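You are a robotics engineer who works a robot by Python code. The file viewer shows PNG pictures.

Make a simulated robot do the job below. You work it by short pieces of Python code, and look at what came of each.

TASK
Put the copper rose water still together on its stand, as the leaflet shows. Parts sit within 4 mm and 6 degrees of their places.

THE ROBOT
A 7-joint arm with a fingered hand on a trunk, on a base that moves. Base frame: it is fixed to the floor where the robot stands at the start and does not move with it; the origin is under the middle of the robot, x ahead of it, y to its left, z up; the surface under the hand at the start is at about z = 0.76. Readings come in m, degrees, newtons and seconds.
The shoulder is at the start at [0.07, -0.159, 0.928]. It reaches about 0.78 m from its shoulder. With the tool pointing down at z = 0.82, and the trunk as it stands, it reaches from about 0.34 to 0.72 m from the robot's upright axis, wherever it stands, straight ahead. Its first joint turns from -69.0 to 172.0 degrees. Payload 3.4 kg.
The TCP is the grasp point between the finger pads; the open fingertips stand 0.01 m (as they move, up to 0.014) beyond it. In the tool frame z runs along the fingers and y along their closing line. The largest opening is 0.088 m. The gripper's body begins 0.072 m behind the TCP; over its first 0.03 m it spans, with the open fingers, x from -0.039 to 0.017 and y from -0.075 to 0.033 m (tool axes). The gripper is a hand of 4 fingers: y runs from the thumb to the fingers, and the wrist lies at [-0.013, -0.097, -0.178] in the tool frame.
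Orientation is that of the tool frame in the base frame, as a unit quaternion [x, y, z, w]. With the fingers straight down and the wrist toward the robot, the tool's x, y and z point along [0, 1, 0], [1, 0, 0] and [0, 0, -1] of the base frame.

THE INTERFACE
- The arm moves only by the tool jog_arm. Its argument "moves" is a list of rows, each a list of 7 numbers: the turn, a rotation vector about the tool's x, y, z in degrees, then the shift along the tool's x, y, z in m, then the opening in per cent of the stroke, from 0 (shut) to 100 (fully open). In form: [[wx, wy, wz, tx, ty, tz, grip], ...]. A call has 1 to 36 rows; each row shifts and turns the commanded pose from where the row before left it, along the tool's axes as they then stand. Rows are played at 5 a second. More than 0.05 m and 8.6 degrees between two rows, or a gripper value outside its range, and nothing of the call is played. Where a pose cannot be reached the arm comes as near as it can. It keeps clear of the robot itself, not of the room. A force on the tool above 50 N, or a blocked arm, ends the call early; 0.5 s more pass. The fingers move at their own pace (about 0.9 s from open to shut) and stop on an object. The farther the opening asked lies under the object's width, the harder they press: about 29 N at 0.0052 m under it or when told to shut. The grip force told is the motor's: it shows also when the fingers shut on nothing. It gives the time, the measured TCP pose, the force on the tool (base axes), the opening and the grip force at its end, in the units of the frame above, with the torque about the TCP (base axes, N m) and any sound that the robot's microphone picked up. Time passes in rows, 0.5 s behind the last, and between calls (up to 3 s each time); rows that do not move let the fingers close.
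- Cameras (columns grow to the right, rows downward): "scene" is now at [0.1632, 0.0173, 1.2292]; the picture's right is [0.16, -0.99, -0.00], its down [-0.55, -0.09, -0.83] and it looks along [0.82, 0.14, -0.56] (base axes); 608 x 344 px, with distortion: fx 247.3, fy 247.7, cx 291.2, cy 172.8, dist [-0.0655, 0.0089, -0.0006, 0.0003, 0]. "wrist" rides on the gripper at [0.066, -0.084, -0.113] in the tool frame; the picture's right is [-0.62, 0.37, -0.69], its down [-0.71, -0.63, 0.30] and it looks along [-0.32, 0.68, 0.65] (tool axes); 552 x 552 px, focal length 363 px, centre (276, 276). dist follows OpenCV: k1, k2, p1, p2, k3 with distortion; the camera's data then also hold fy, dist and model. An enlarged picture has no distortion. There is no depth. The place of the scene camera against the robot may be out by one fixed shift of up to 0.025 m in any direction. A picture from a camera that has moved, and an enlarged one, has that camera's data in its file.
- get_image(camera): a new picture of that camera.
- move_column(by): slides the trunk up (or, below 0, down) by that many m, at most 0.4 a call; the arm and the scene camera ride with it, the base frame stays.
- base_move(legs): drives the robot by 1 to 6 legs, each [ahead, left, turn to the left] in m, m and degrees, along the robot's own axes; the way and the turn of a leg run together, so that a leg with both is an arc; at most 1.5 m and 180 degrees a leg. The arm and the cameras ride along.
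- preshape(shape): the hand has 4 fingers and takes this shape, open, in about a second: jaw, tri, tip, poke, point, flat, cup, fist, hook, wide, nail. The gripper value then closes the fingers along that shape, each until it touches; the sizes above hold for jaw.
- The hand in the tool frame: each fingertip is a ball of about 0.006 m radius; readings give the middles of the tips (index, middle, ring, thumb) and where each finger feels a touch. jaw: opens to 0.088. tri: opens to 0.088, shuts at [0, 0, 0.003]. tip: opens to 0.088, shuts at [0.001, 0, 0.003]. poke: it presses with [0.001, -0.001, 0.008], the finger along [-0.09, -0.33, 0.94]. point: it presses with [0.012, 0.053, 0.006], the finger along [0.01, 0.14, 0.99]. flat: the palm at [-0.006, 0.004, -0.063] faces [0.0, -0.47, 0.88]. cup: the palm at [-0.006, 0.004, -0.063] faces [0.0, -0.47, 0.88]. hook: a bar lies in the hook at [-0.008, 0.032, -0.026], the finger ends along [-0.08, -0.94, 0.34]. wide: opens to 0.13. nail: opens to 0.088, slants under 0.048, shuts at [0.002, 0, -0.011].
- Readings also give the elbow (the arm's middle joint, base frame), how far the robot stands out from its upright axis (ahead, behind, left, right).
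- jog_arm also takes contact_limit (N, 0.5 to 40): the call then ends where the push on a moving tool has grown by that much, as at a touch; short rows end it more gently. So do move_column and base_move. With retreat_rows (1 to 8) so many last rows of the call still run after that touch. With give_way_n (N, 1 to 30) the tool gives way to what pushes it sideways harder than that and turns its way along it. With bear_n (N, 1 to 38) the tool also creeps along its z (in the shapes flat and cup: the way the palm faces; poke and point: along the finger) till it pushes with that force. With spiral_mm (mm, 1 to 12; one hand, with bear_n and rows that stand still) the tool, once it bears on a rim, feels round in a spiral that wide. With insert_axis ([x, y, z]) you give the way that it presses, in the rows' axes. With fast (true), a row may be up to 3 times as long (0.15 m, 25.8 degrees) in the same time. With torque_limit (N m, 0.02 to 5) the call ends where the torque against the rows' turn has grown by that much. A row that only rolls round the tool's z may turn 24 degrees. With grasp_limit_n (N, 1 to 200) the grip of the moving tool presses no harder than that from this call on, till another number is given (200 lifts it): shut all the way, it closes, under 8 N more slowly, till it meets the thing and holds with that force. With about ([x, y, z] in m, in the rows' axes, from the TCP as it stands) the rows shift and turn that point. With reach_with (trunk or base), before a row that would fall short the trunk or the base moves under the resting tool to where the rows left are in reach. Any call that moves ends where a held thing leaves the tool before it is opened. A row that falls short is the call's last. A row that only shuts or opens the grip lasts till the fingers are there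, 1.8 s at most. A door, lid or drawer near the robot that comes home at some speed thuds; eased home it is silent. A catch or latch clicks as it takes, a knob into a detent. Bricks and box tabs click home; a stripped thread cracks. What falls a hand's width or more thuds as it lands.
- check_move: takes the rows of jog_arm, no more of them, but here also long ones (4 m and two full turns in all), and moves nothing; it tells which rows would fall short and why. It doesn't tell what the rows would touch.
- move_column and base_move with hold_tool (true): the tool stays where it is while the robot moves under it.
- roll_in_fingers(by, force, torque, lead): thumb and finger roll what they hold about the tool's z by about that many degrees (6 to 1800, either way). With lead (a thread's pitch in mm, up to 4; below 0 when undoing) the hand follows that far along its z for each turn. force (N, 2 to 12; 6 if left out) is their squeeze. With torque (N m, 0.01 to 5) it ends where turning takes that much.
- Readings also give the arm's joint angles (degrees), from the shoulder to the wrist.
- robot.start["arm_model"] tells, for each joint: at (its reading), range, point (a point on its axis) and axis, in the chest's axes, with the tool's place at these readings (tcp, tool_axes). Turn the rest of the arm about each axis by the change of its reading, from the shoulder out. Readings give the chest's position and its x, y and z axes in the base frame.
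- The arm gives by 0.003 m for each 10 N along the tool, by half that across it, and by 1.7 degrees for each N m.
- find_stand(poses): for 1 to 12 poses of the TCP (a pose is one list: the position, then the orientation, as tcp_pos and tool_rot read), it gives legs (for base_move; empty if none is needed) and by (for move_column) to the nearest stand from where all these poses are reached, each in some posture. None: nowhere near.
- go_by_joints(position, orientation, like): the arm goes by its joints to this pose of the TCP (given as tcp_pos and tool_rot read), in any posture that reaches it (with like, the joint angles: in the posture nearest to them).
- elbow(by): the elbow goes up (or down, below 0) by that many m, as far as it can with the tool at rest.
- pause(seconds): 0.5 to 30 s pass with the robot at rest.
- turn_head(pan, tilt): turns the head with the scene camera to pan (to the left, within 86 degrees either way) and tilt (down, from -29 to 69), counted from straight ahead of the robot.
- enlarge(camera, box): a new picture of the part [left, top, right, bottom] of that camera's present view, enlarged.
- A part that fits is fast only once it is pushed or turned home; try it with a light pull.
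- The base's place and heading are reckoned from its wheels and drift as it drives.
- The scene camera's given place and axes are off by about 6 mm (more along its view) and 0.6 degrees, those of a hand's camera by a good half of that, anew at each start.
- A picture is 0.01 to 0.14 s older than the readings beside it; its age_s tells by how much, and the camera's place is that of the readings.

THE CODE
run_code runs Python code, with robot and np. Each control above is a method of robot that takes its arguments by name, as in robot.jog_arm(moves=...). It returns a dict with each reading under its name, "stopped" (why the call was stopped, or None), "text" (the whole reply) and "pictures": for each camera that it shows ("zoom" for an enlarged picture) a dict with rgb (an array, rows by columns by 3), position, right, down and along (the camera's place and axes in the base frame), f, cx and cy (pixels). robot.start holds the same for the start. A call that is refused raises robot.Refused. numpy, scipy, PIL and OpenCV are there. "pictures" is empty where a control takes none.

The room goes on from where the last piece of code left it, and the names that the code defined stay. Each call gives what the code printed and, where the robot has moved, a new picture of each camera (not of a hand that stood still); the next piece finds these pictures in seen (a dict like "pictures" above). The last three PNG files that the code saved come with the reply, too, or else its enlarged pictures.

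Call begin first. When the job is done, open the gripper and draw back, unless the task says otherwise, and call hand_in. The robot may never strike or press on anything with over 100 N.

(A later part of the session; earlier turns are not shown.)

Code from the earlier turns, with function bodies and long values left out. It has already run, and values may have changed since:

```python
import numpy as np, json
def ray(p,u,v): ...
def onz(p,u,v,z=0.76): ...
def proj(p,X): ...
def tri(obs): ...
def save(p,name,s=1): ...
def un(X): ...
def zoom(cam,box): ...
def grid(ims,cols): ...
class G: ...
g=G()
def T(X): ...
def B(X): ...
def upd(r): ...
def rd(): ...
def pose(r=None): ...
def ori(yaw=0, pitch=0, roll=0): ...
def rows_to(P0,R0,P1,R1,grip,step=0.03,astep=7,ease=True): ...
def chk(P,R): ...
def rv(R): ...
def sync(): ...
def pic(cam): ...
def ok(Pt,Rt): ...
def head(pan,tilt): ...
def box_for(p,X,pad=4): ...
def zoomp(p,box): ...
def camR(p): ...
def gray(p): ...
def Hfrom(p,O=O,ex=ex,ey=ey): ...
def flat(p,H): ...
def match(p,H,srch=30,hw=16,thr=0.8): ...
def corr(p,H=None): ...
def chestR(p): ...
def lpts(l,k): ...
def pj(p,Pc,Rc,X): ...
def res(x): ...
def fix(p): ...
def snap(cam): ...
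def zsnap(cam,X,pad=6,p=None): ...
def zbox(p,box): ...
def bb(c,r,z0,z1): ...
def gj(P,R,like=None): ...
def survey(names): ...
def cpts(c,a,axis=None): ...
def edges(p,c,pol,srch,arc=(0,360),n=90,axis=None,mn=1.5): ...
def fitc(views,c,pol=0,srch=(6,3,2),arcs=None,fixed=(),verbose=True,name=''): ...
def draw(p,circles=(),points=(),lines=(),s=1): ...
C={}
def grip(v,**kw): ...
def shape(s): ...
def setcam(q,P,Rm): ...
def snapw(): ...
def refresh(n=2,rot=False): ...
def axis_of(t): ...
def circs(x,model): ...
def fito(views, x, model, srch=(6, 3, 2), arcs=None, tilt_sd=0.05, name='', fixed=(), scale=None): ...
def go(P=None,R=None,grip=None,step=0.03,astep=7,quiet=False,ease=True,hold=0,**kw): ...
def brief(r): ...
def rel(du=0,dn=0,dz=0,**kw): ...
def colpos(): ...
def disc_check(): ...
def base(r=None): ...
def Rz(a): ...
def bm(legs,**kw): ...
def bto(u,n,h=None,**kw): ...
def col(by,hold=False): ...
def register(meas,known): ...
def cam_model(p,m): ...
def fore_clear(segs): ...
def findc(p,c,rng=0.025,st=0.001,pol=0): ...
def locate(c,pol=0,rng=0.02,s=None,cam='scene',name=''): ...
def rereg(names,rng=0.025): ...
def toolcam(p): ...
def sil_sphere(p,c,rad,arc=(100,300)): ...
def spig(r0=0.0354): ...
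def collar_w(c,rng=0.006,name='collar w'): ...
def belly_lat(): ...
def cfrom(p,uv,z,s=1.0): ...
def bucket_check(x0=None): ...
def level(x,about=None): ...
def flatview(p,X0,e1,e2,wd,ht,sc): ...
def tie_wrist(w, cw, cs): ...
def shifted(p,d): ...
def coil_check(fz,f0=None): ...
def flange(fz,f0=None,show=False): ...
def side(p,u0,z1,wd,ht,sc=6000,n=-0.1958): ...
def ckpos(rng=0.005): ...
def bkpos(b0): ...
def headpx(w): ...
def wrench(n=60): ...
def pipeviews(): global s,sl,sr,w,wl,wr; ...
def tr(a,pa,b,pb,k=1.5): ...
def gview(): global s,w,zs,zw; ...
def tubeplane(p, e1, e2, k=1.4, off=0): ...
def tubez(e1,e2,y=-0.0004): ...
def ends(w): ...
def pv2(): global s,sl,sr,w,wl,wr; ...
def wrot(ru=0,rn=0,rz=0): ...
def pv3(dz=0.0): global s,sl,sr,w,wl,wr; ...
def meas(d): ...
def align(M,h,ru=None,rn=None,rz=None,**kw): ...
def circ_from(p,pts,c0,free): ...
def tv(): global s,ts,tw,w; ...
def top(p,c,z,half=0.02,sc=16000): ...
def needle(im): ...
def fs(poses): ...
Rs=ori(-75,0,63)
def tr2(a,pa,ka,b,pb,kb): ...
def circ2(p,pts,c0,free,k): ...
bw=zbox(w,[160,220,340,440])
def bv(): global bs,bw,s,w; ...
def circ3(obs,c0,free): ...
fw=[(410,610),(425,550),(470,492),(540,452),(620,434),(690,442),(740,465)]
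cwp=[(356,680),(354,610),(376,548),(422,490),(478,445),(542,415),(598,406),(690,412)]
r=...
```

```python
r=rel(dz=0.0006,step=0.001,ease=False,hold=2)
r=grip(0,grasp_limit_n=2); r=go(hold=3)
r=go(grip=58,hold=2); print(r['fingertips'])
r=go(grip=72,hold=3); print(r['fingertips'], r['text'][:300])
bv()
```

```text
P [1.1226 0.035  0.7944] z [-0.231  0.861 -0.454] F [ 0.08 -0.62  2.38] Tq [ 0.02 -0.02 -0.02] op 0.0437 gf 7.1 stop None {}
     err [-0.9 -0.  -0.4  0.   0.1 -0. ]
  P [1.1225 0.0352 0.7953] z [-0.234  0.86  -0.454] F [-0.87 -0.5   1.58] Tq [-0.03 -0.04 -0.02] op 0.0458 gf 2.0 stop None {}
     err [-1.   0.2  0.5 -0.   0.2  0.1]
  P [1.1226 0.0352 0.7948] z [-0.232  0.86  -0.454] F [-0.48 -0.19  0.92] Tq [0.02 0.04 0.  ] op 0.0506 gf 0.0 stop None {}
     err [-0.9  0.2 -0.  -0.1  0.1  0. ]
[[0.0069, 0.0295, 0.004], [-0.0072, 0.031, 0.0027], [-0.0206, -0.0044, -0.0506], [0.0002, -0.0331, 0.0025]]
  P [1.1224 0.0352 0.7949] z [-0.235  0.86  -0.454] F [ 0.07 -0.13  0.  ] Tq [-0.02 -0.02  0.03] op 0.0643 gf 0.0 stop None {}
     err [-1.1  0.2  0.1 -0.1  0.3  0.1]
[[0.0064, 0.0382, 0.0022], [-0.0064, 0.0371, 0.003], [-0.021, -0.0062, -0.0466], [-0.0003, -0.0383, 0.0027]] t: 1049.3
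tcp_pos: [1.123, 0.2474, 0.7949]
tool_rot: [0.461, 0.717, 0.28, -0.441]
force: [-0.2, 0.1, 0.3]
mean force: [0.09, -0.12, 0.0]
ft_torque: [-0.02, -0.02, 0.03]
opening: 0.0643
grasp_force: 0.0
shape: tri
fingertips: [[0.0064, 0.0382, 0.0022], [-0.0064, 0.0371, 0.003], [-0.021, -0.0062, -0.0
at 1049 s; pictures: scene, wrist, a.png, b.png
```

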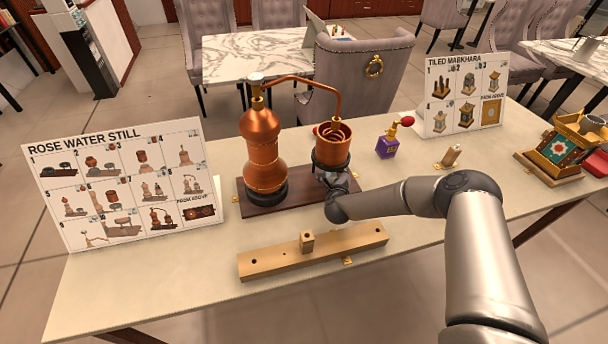

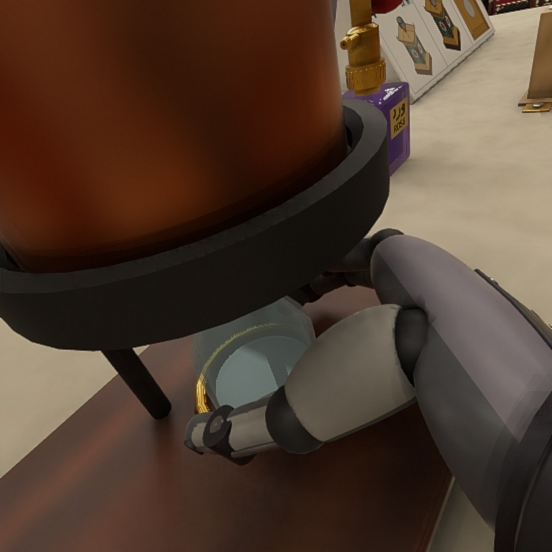

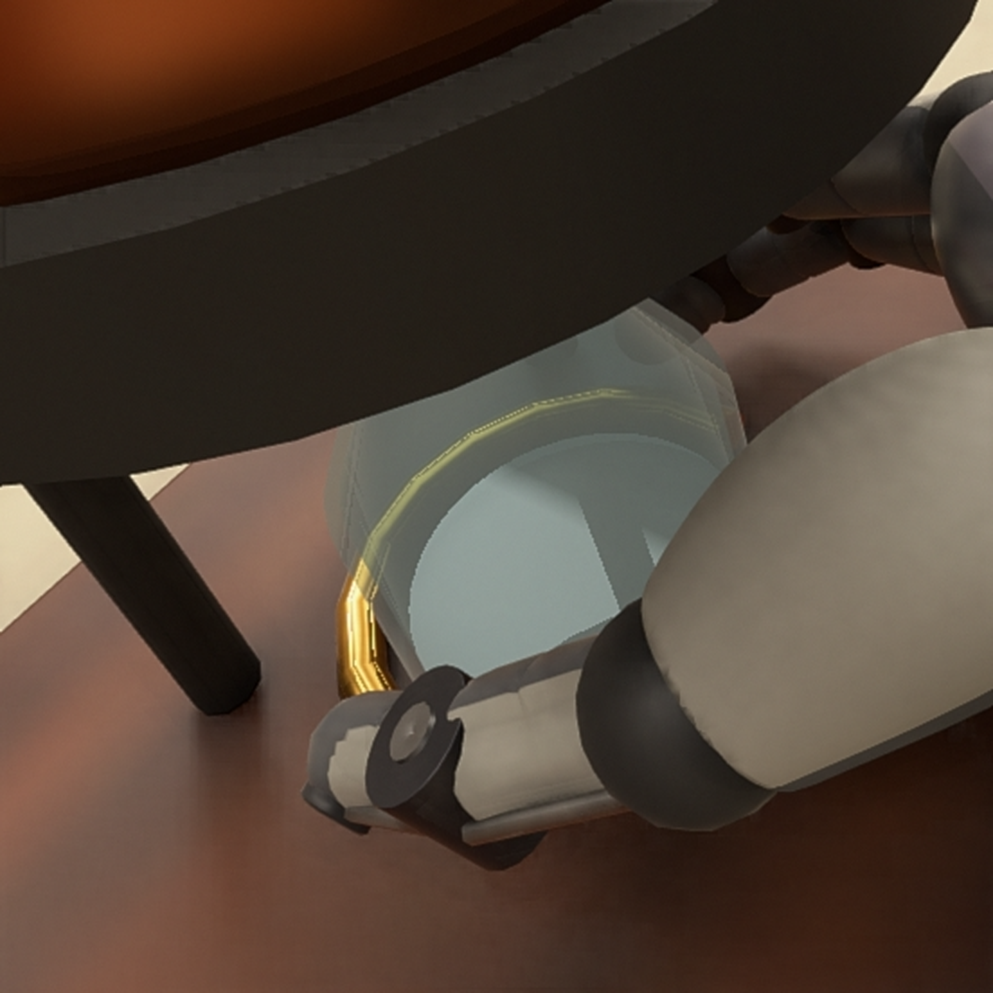

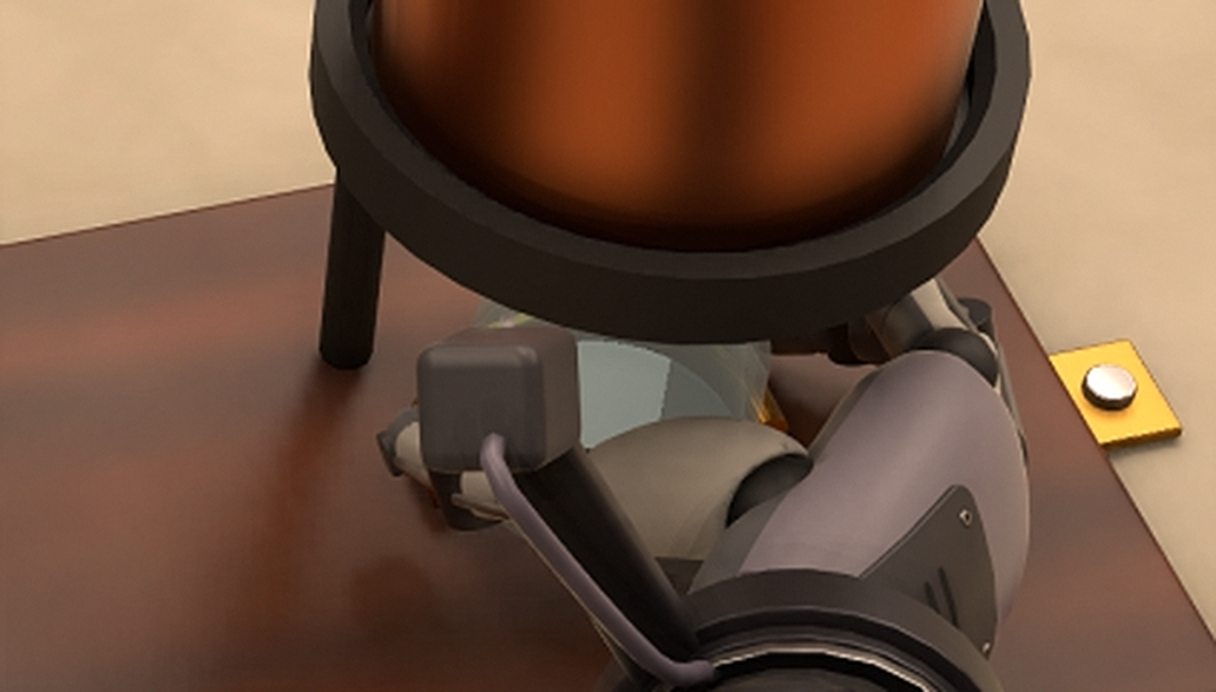

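```python
back=np.array([np.sin(np.radians(15)),-np.cos(np.radians(15)),0])
r=go(g.cmd[0]+back*0.035+[0,0,0.003],step=0.002,ease=False,hold=1,contact_limit=3)
if not r['stopped']: r=go(g.cmd[0]+back*0.05+[0,0,0.004],step=0.004,ease=False,hold=2,contact_limit=3)
w=snapw(); s=snap('scene')
X=np.vstack([bb(C['clip'][:2],0.04,0.768,0.85)])
bw=zsnap('wrist',X,4,w); bs=zsnap('scene',X,2,s)
save(bw['rgb'],'a.png',1.8); save(bs['rgb'],'b.png',2)
```

```text
P [1.1318 0.0017 0.7976] z [-0.233  0.86  -0.453] F [-0.77 -0.38  0.4 ] Tq [ 0.02 -0.03  0.01] op 0.0643 gf 0.0 stop None {}
     err [-0.8  0.5 -0.2 -0.   0.2  0.1]
  P [ 1.1452 -0.0475  0.8015] z [-0.234  0.86  -0.453] F [-0.01 -0.58 -0.05] Tq [ 0.01 -0.    0.  ] op 0.0643 gf 0.1 stop None {}
     err [-0.3 -0.4 -0.3  0.   0.2  0.1]
at 1057 s; pictures: scene, wrist, a.png, b.png
```

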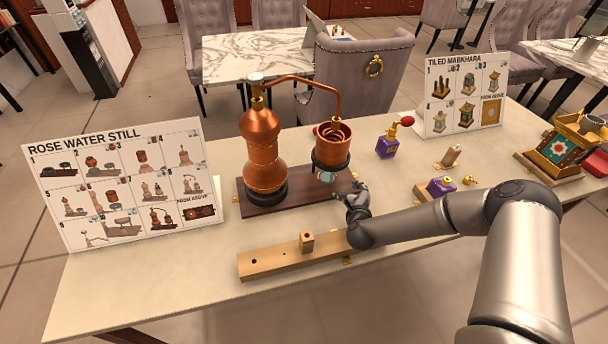

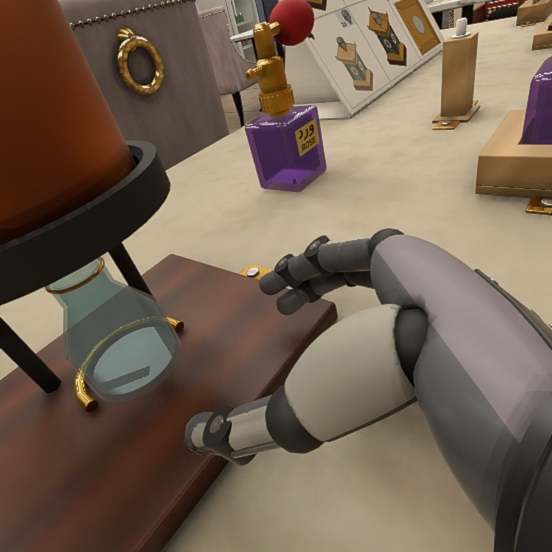

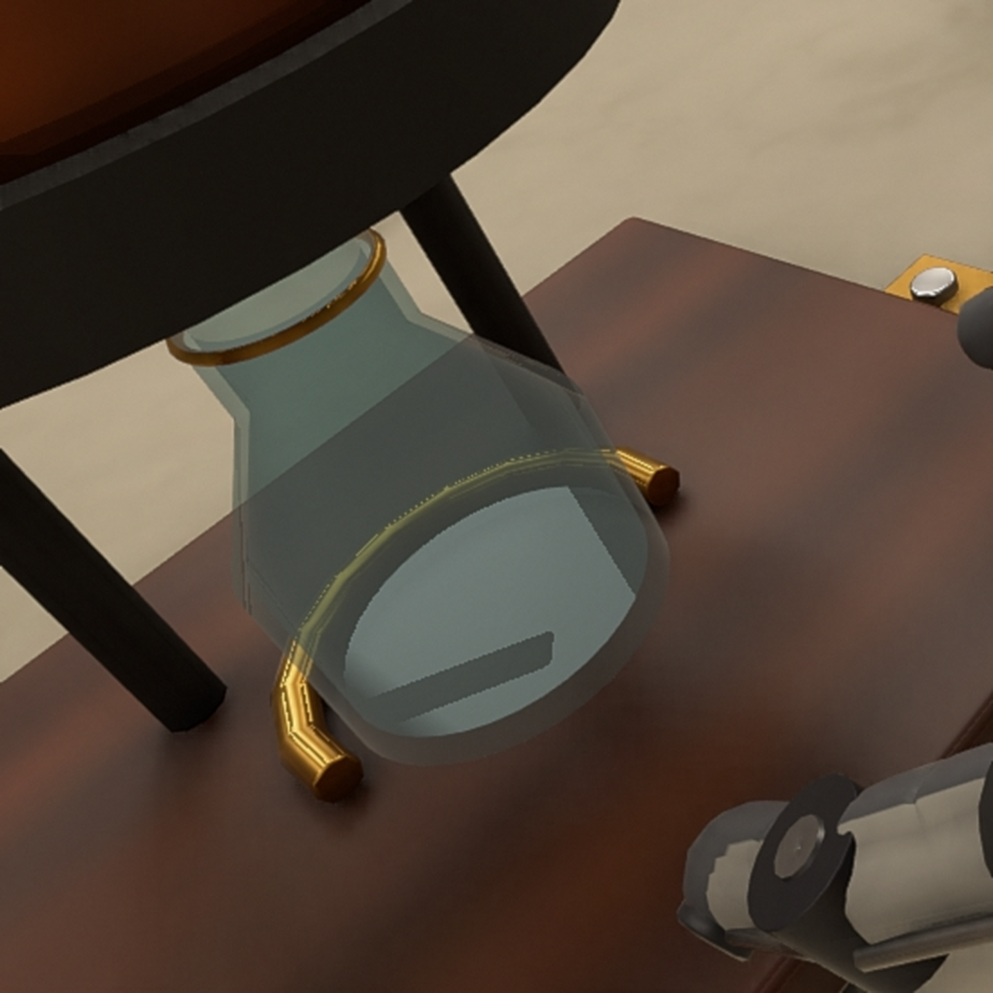

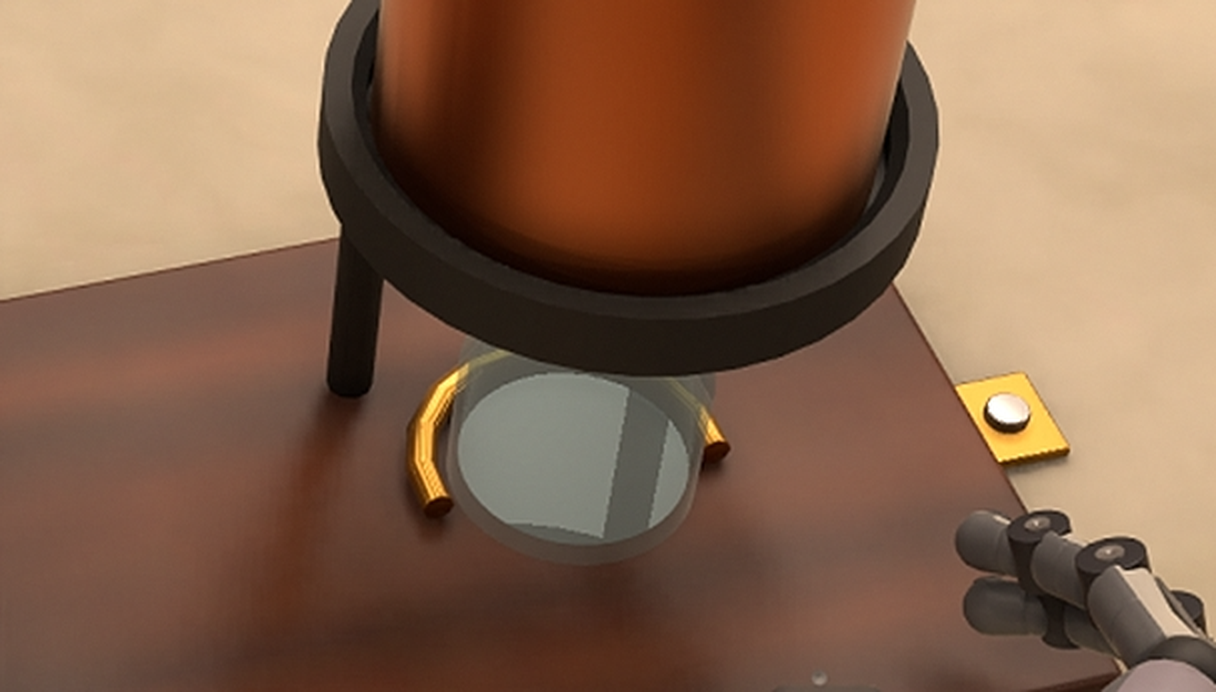

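```python
bo_s=[(447,460),(462,510),(510,549),(580,565),(640,553),(683,520),(698,480)]
fl_s=[(458,445),(480,400),(555,372),(630,387),(675,422),(690,465),(660,522),(590,545),(520,530),(470,490)]
cl_s=[(438,506),(422,470),(426,420),(455,380),(500,357),(690,405),(716,451)]
bo_w=[(350,735),(385,758),(440,766),(520,743),(600,690),(655,620),(669,570)]
fl_w=[(344,675),(365,605),(440,535),(520,495),(580,487),(630,505),(649,555),(620,625),(540,697),(430,736),(370,720)]
cl_w=[(339,778),(298,735),(294,675),(335,595),(390,540),(450,497),(520,468),(615,460),(663,486)]
rim_w=[(166,345),(185,363),(230,365),(300,342),(360,302),(386,260),(378,232)]
for nm,p,k,a,b,c in [('scene',bs,2,bo_s,fl_s,cl_s),('wrist',bw,1.8,bo_w,fl_w,cl_w)]:
    print(nm,'base',circ3([(p,k,a)],[1.123,0.034,0.7695,0.026],(0,1)),'\n  floor',circ3([(p,k,b)],[1.123,0.034,0.7725,0.0243],(0,1,3)),'\n  clip',circ3([(p,k,c)],C['clip'],(0,1,3)))
print('rim',circ3([(bw,1.8,rim_w)],[1.123,0.034,0.8348,0.0143],(0,1)))
```

```text
scene base (array([1.1244, 0.0352, 0.7695, 0.026 ]), np.float64(0.48)) 
  floor (array([1.1251, 0.0363, 0.7725, 0.0243]), np.float64(0.15)) 
  clip (array([1.124 , 0.0361, 0.7725, 0.0312]), np.float64(0.27))
wrist base (array([1.1222, 0.0365, 0.7695, 0.026 ]), np.float64(0.61)) 
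  floor (array([1.1231, 0.0381, 0.7725, 0.0245]), np.float64(0.64)) 
  clip (array([1.1222, 0.0388, 0.7725, 0.0317]), np.float64(0.31))
rim (array([1.1226, 0.0366, 0.8348, 0.0143]), np.float64(0.53))
at 1057 s; pictures: none, as the robot has not moved
```

```python
r=go([1.15,-0.085,0.87],Rs,step=0.01,quiet=True)
print(ok([1.20,-0.13,1.0],Rs))
r=go([1.20,-0.13,1.0],Rs,grip=100,step=0.02,hold=1)
r=upd(robot.pause(seconds=5)); brief(r)
s=snap('scene')
out=[locate(C[k],0,0.004,s,name=k) for k in ['hL','hR','ringO','bk','ck','head','dial']]
for k,o in zip(['hL','hR','ringO','bk','ck','head','dial'],out): print(k,np.round((o[0][:2]-C[k][:2])*1000,1))
full=zbox(s,[215,60,385,225]); a=zbox(s,[225,65,305,145]); b=zbox(s,[225,135,305,215]); lf=zbox(s,[143,198,187,234])
save(full['rgb'],'a.png',2.4); save(grid([a['rgb'],b['rgb'],zbox(s,[300,105,365,190])['rgb'],lf['rgb']],2),'b.png',1.4); save(grid([o[1] for o in out[2:]],3),'c.png',0.8)
```

```text
True
  P [ 1.2003 -0.1313  1.0007] z [-0.235  0.86  -0.454] F [0.18 0.48 1.4 ] Tq [-0.03  0.   -0.02] op 0.0814 gf 0.0 stop None {}
     err [ 0.3 -1.3  0.7 -0.1  0.3  0.1]
  P [ 1.2003 -0.131   1.0007] z [-0.235  0.861 -0.451] F [ 0.11 -0.11  0.02] Tq [ 0.02 -0.    0.01] op 0.0814 gf 0.1 stop None {}
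hL [ 0.978  -0.1952  0.863   0.0063] n [90] med px 0.23
hR [ 1.1776 -0.1962  0.7965  0.0063] n [90] med px 0.26
ringO [1.1233 0.034  0.8763 0.058 ] n [69] med px 0.23
bk [1.1226 0.0335 0.9628 0.0454] n [86] med px 0.24
ck [1.1227 0.0342 1.0015 0.012 ] n [88] med px 0.23
head [0.9223 0.0336 1.0884 0.0131] n [69] med px 0.25
dial [0.9235 0.0365 1.14   0.0176] n [88] med px 0.73
hL [ 0.1 -0.1]
hR [ 0.1 -0. ]
ringO [ 0.1 -0. ]
bk [0.1 0. ]
ck [ 0.1 -0.2]
head [ 0. -0.]
dial [1.5 3. ]
at 1072 s; pictures: scene, wrist, a.png, b.png, c.png
```

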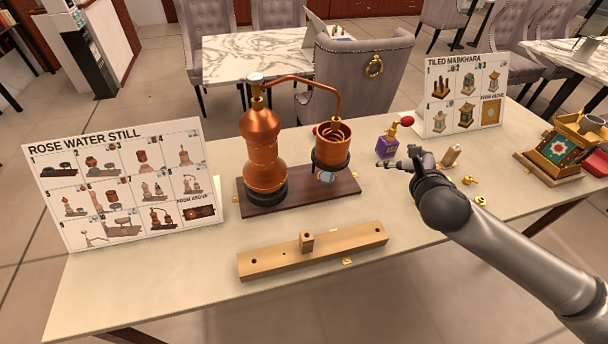

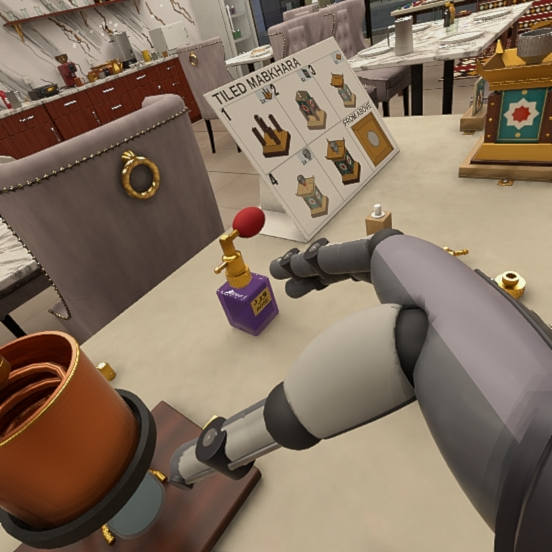

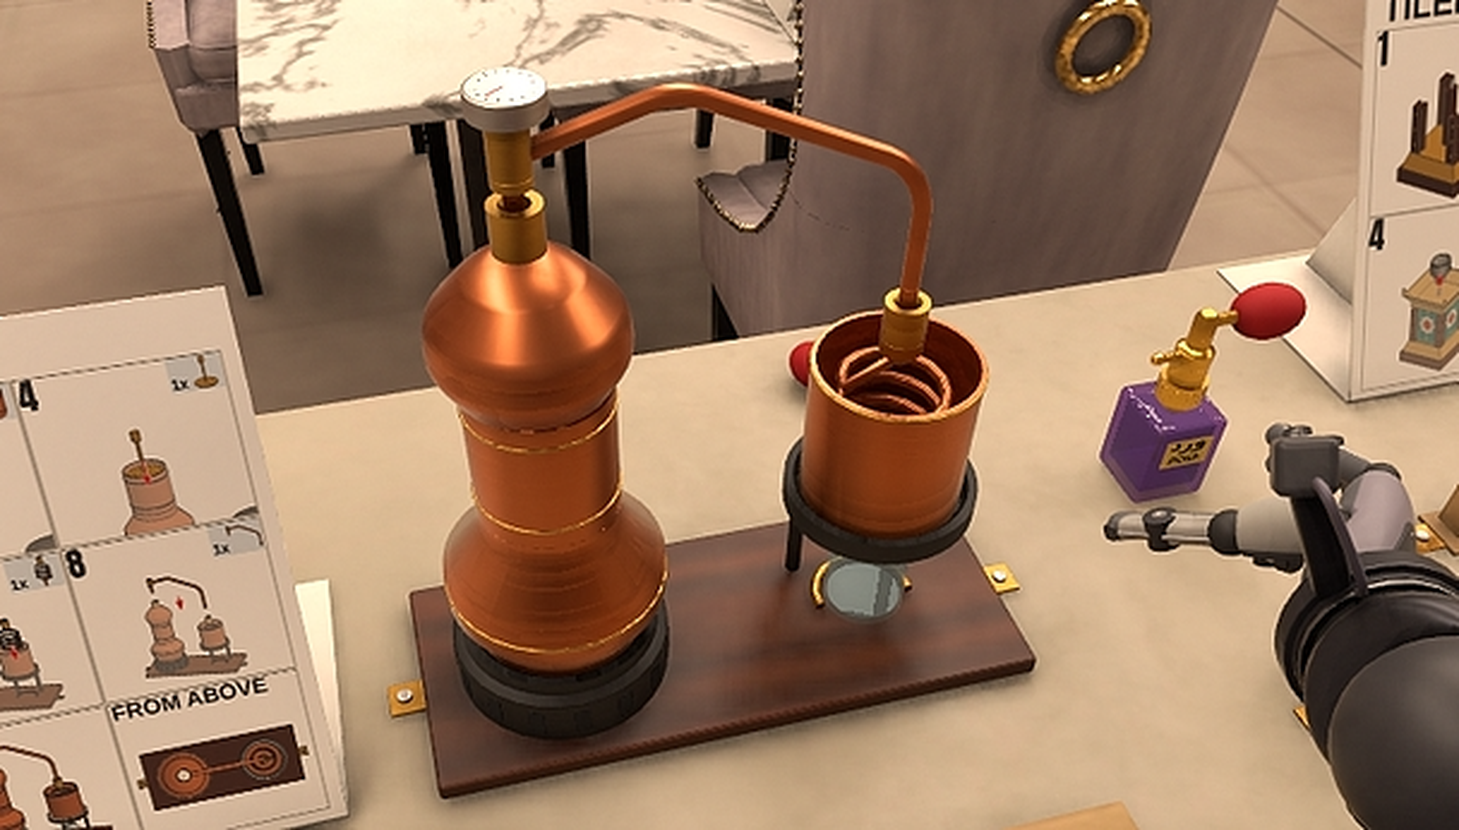

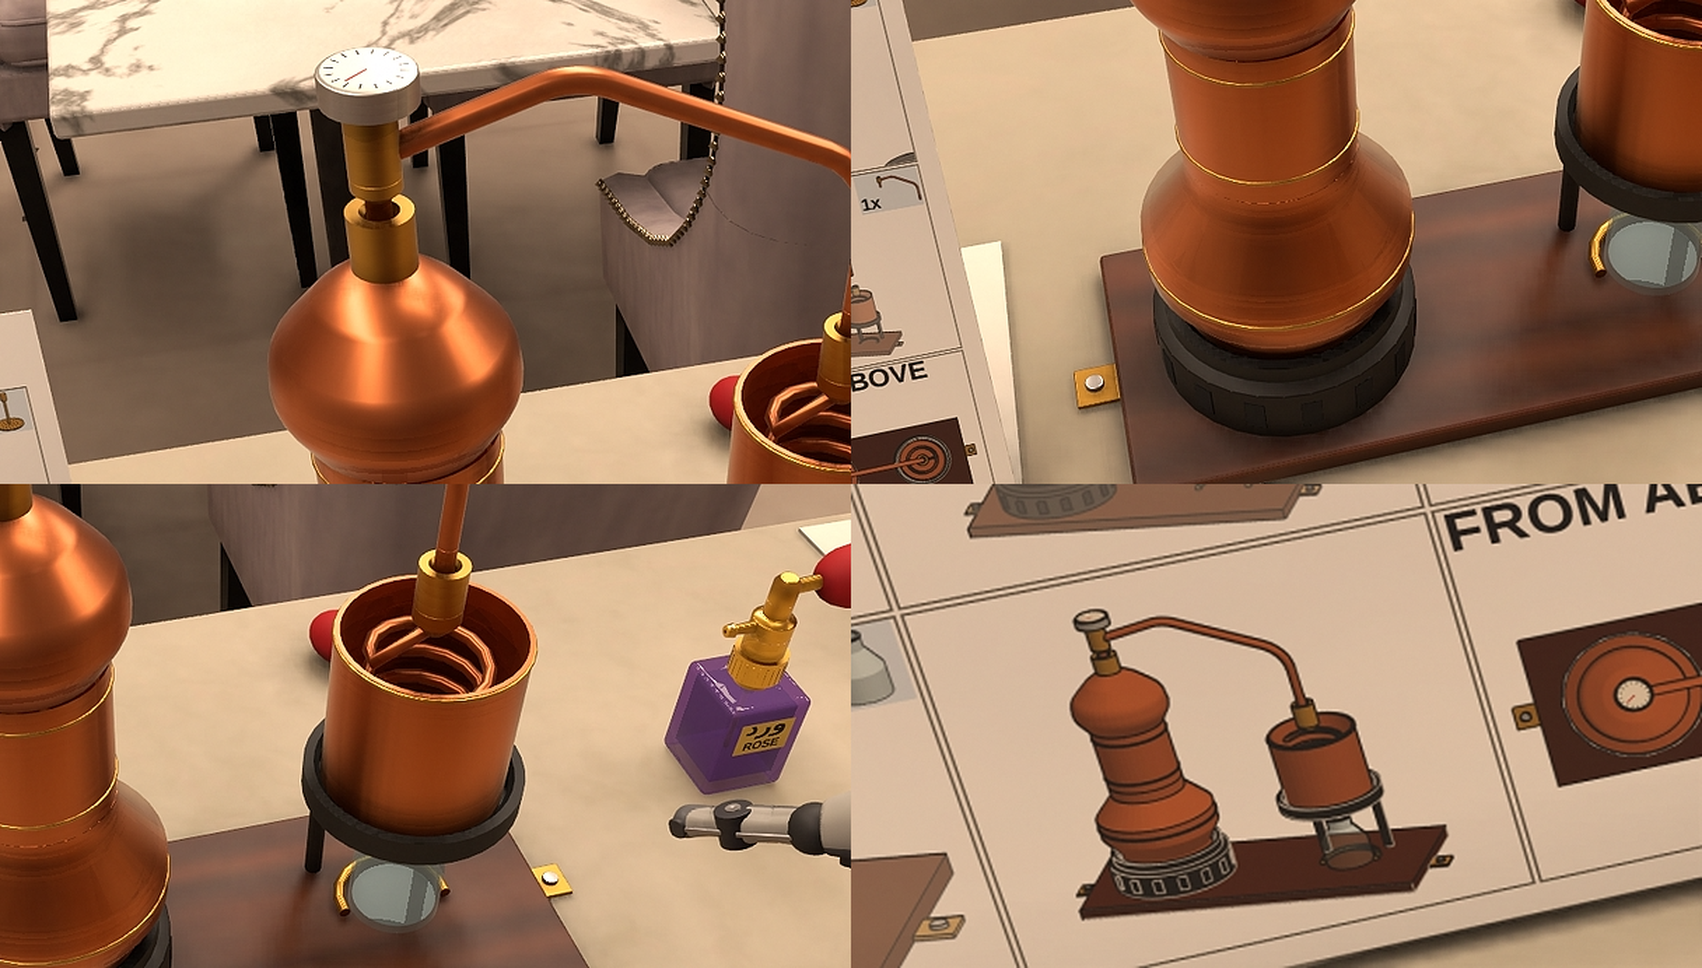

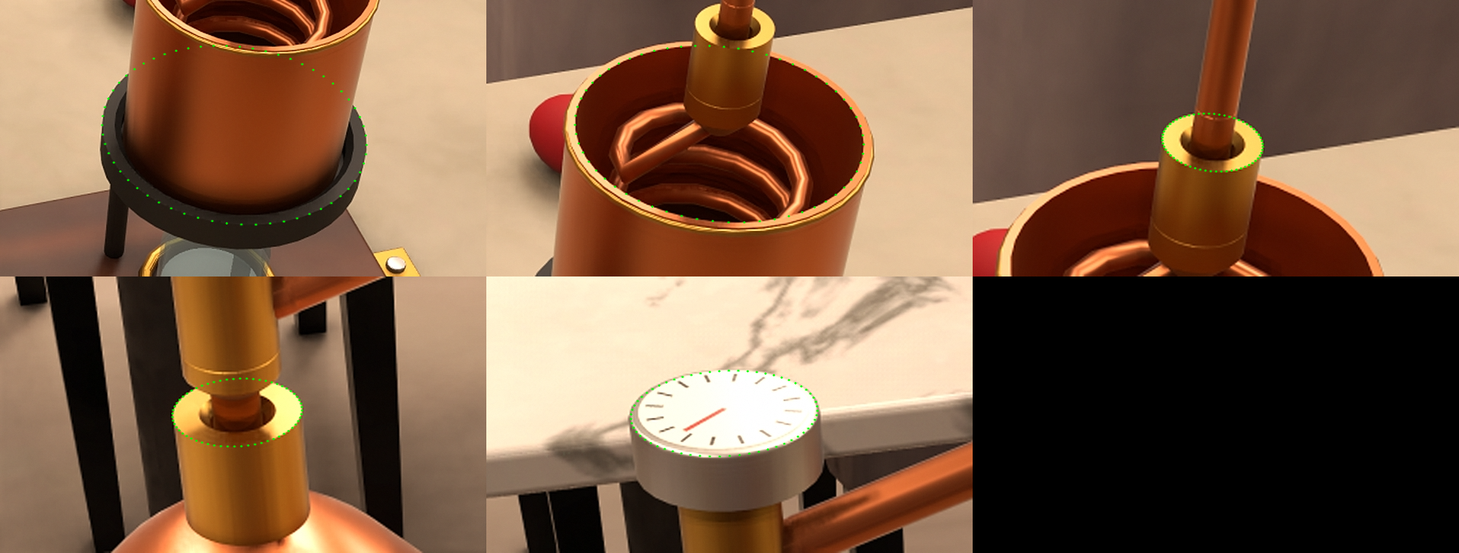

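```python
r=bto(base()[0],-0.69,None)
r=upd(robot.pause(seconds=3)); brief(r)
s=snap('scene'); save(zbox(s,[205,55,385,205])['rgb'],'a.png',2)
```

```text
base [ 0.8607 -0.6896 90.1171] stop None err [-4.1 -1.1  1.2  0.2  0.1  0.5] [0.499, 0.258, 0.251, 0.505]
  P [ 1.2008 -0.2134  0.9997] z [-0.235  0.861 -0.451] F [-0.    0.05 -0.02] Tq [-0.    0.03  0.01] op 0.0814 gf 0.0 stop None {}
at 1079 s; pictures: scene, wrist, a.png
```

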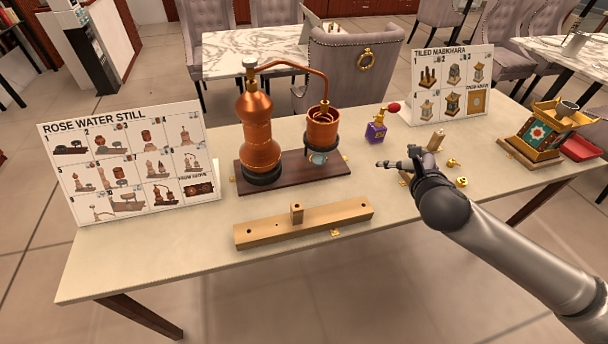

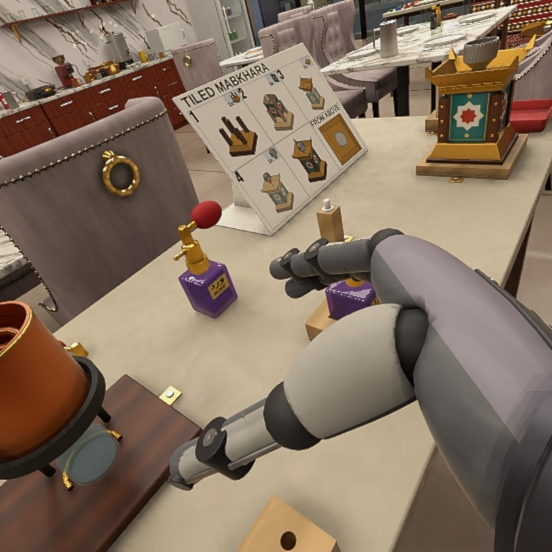

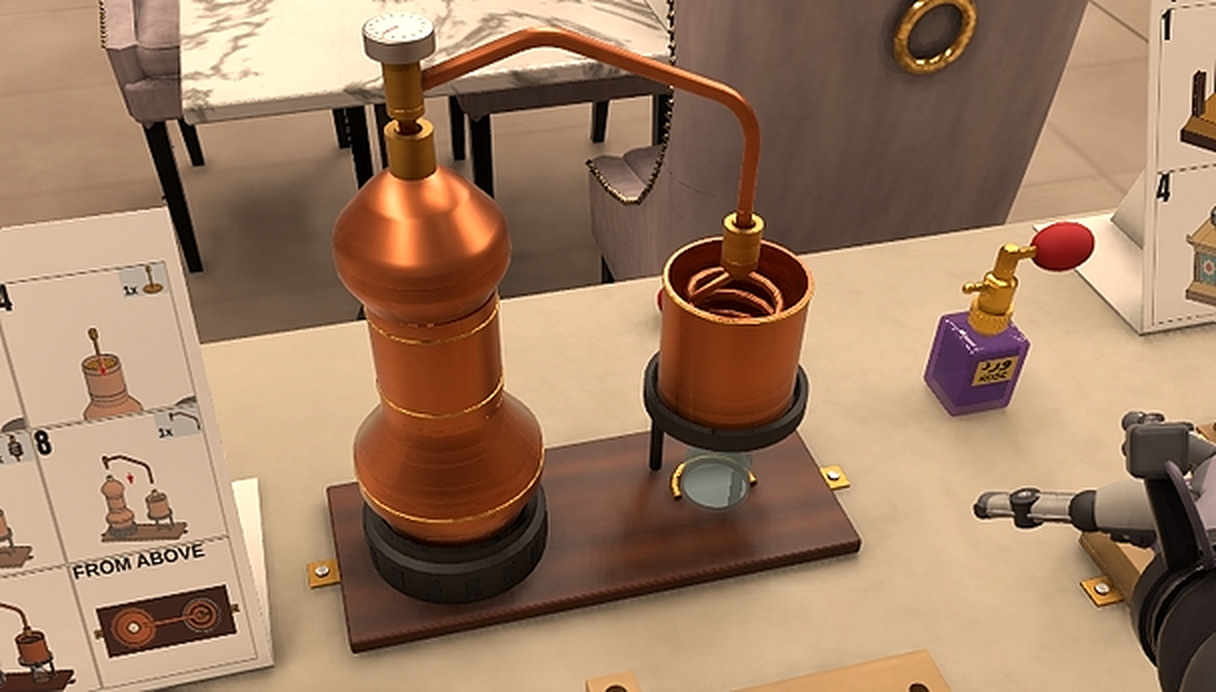

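Request:
hand_in()

```text
Handed in.
```

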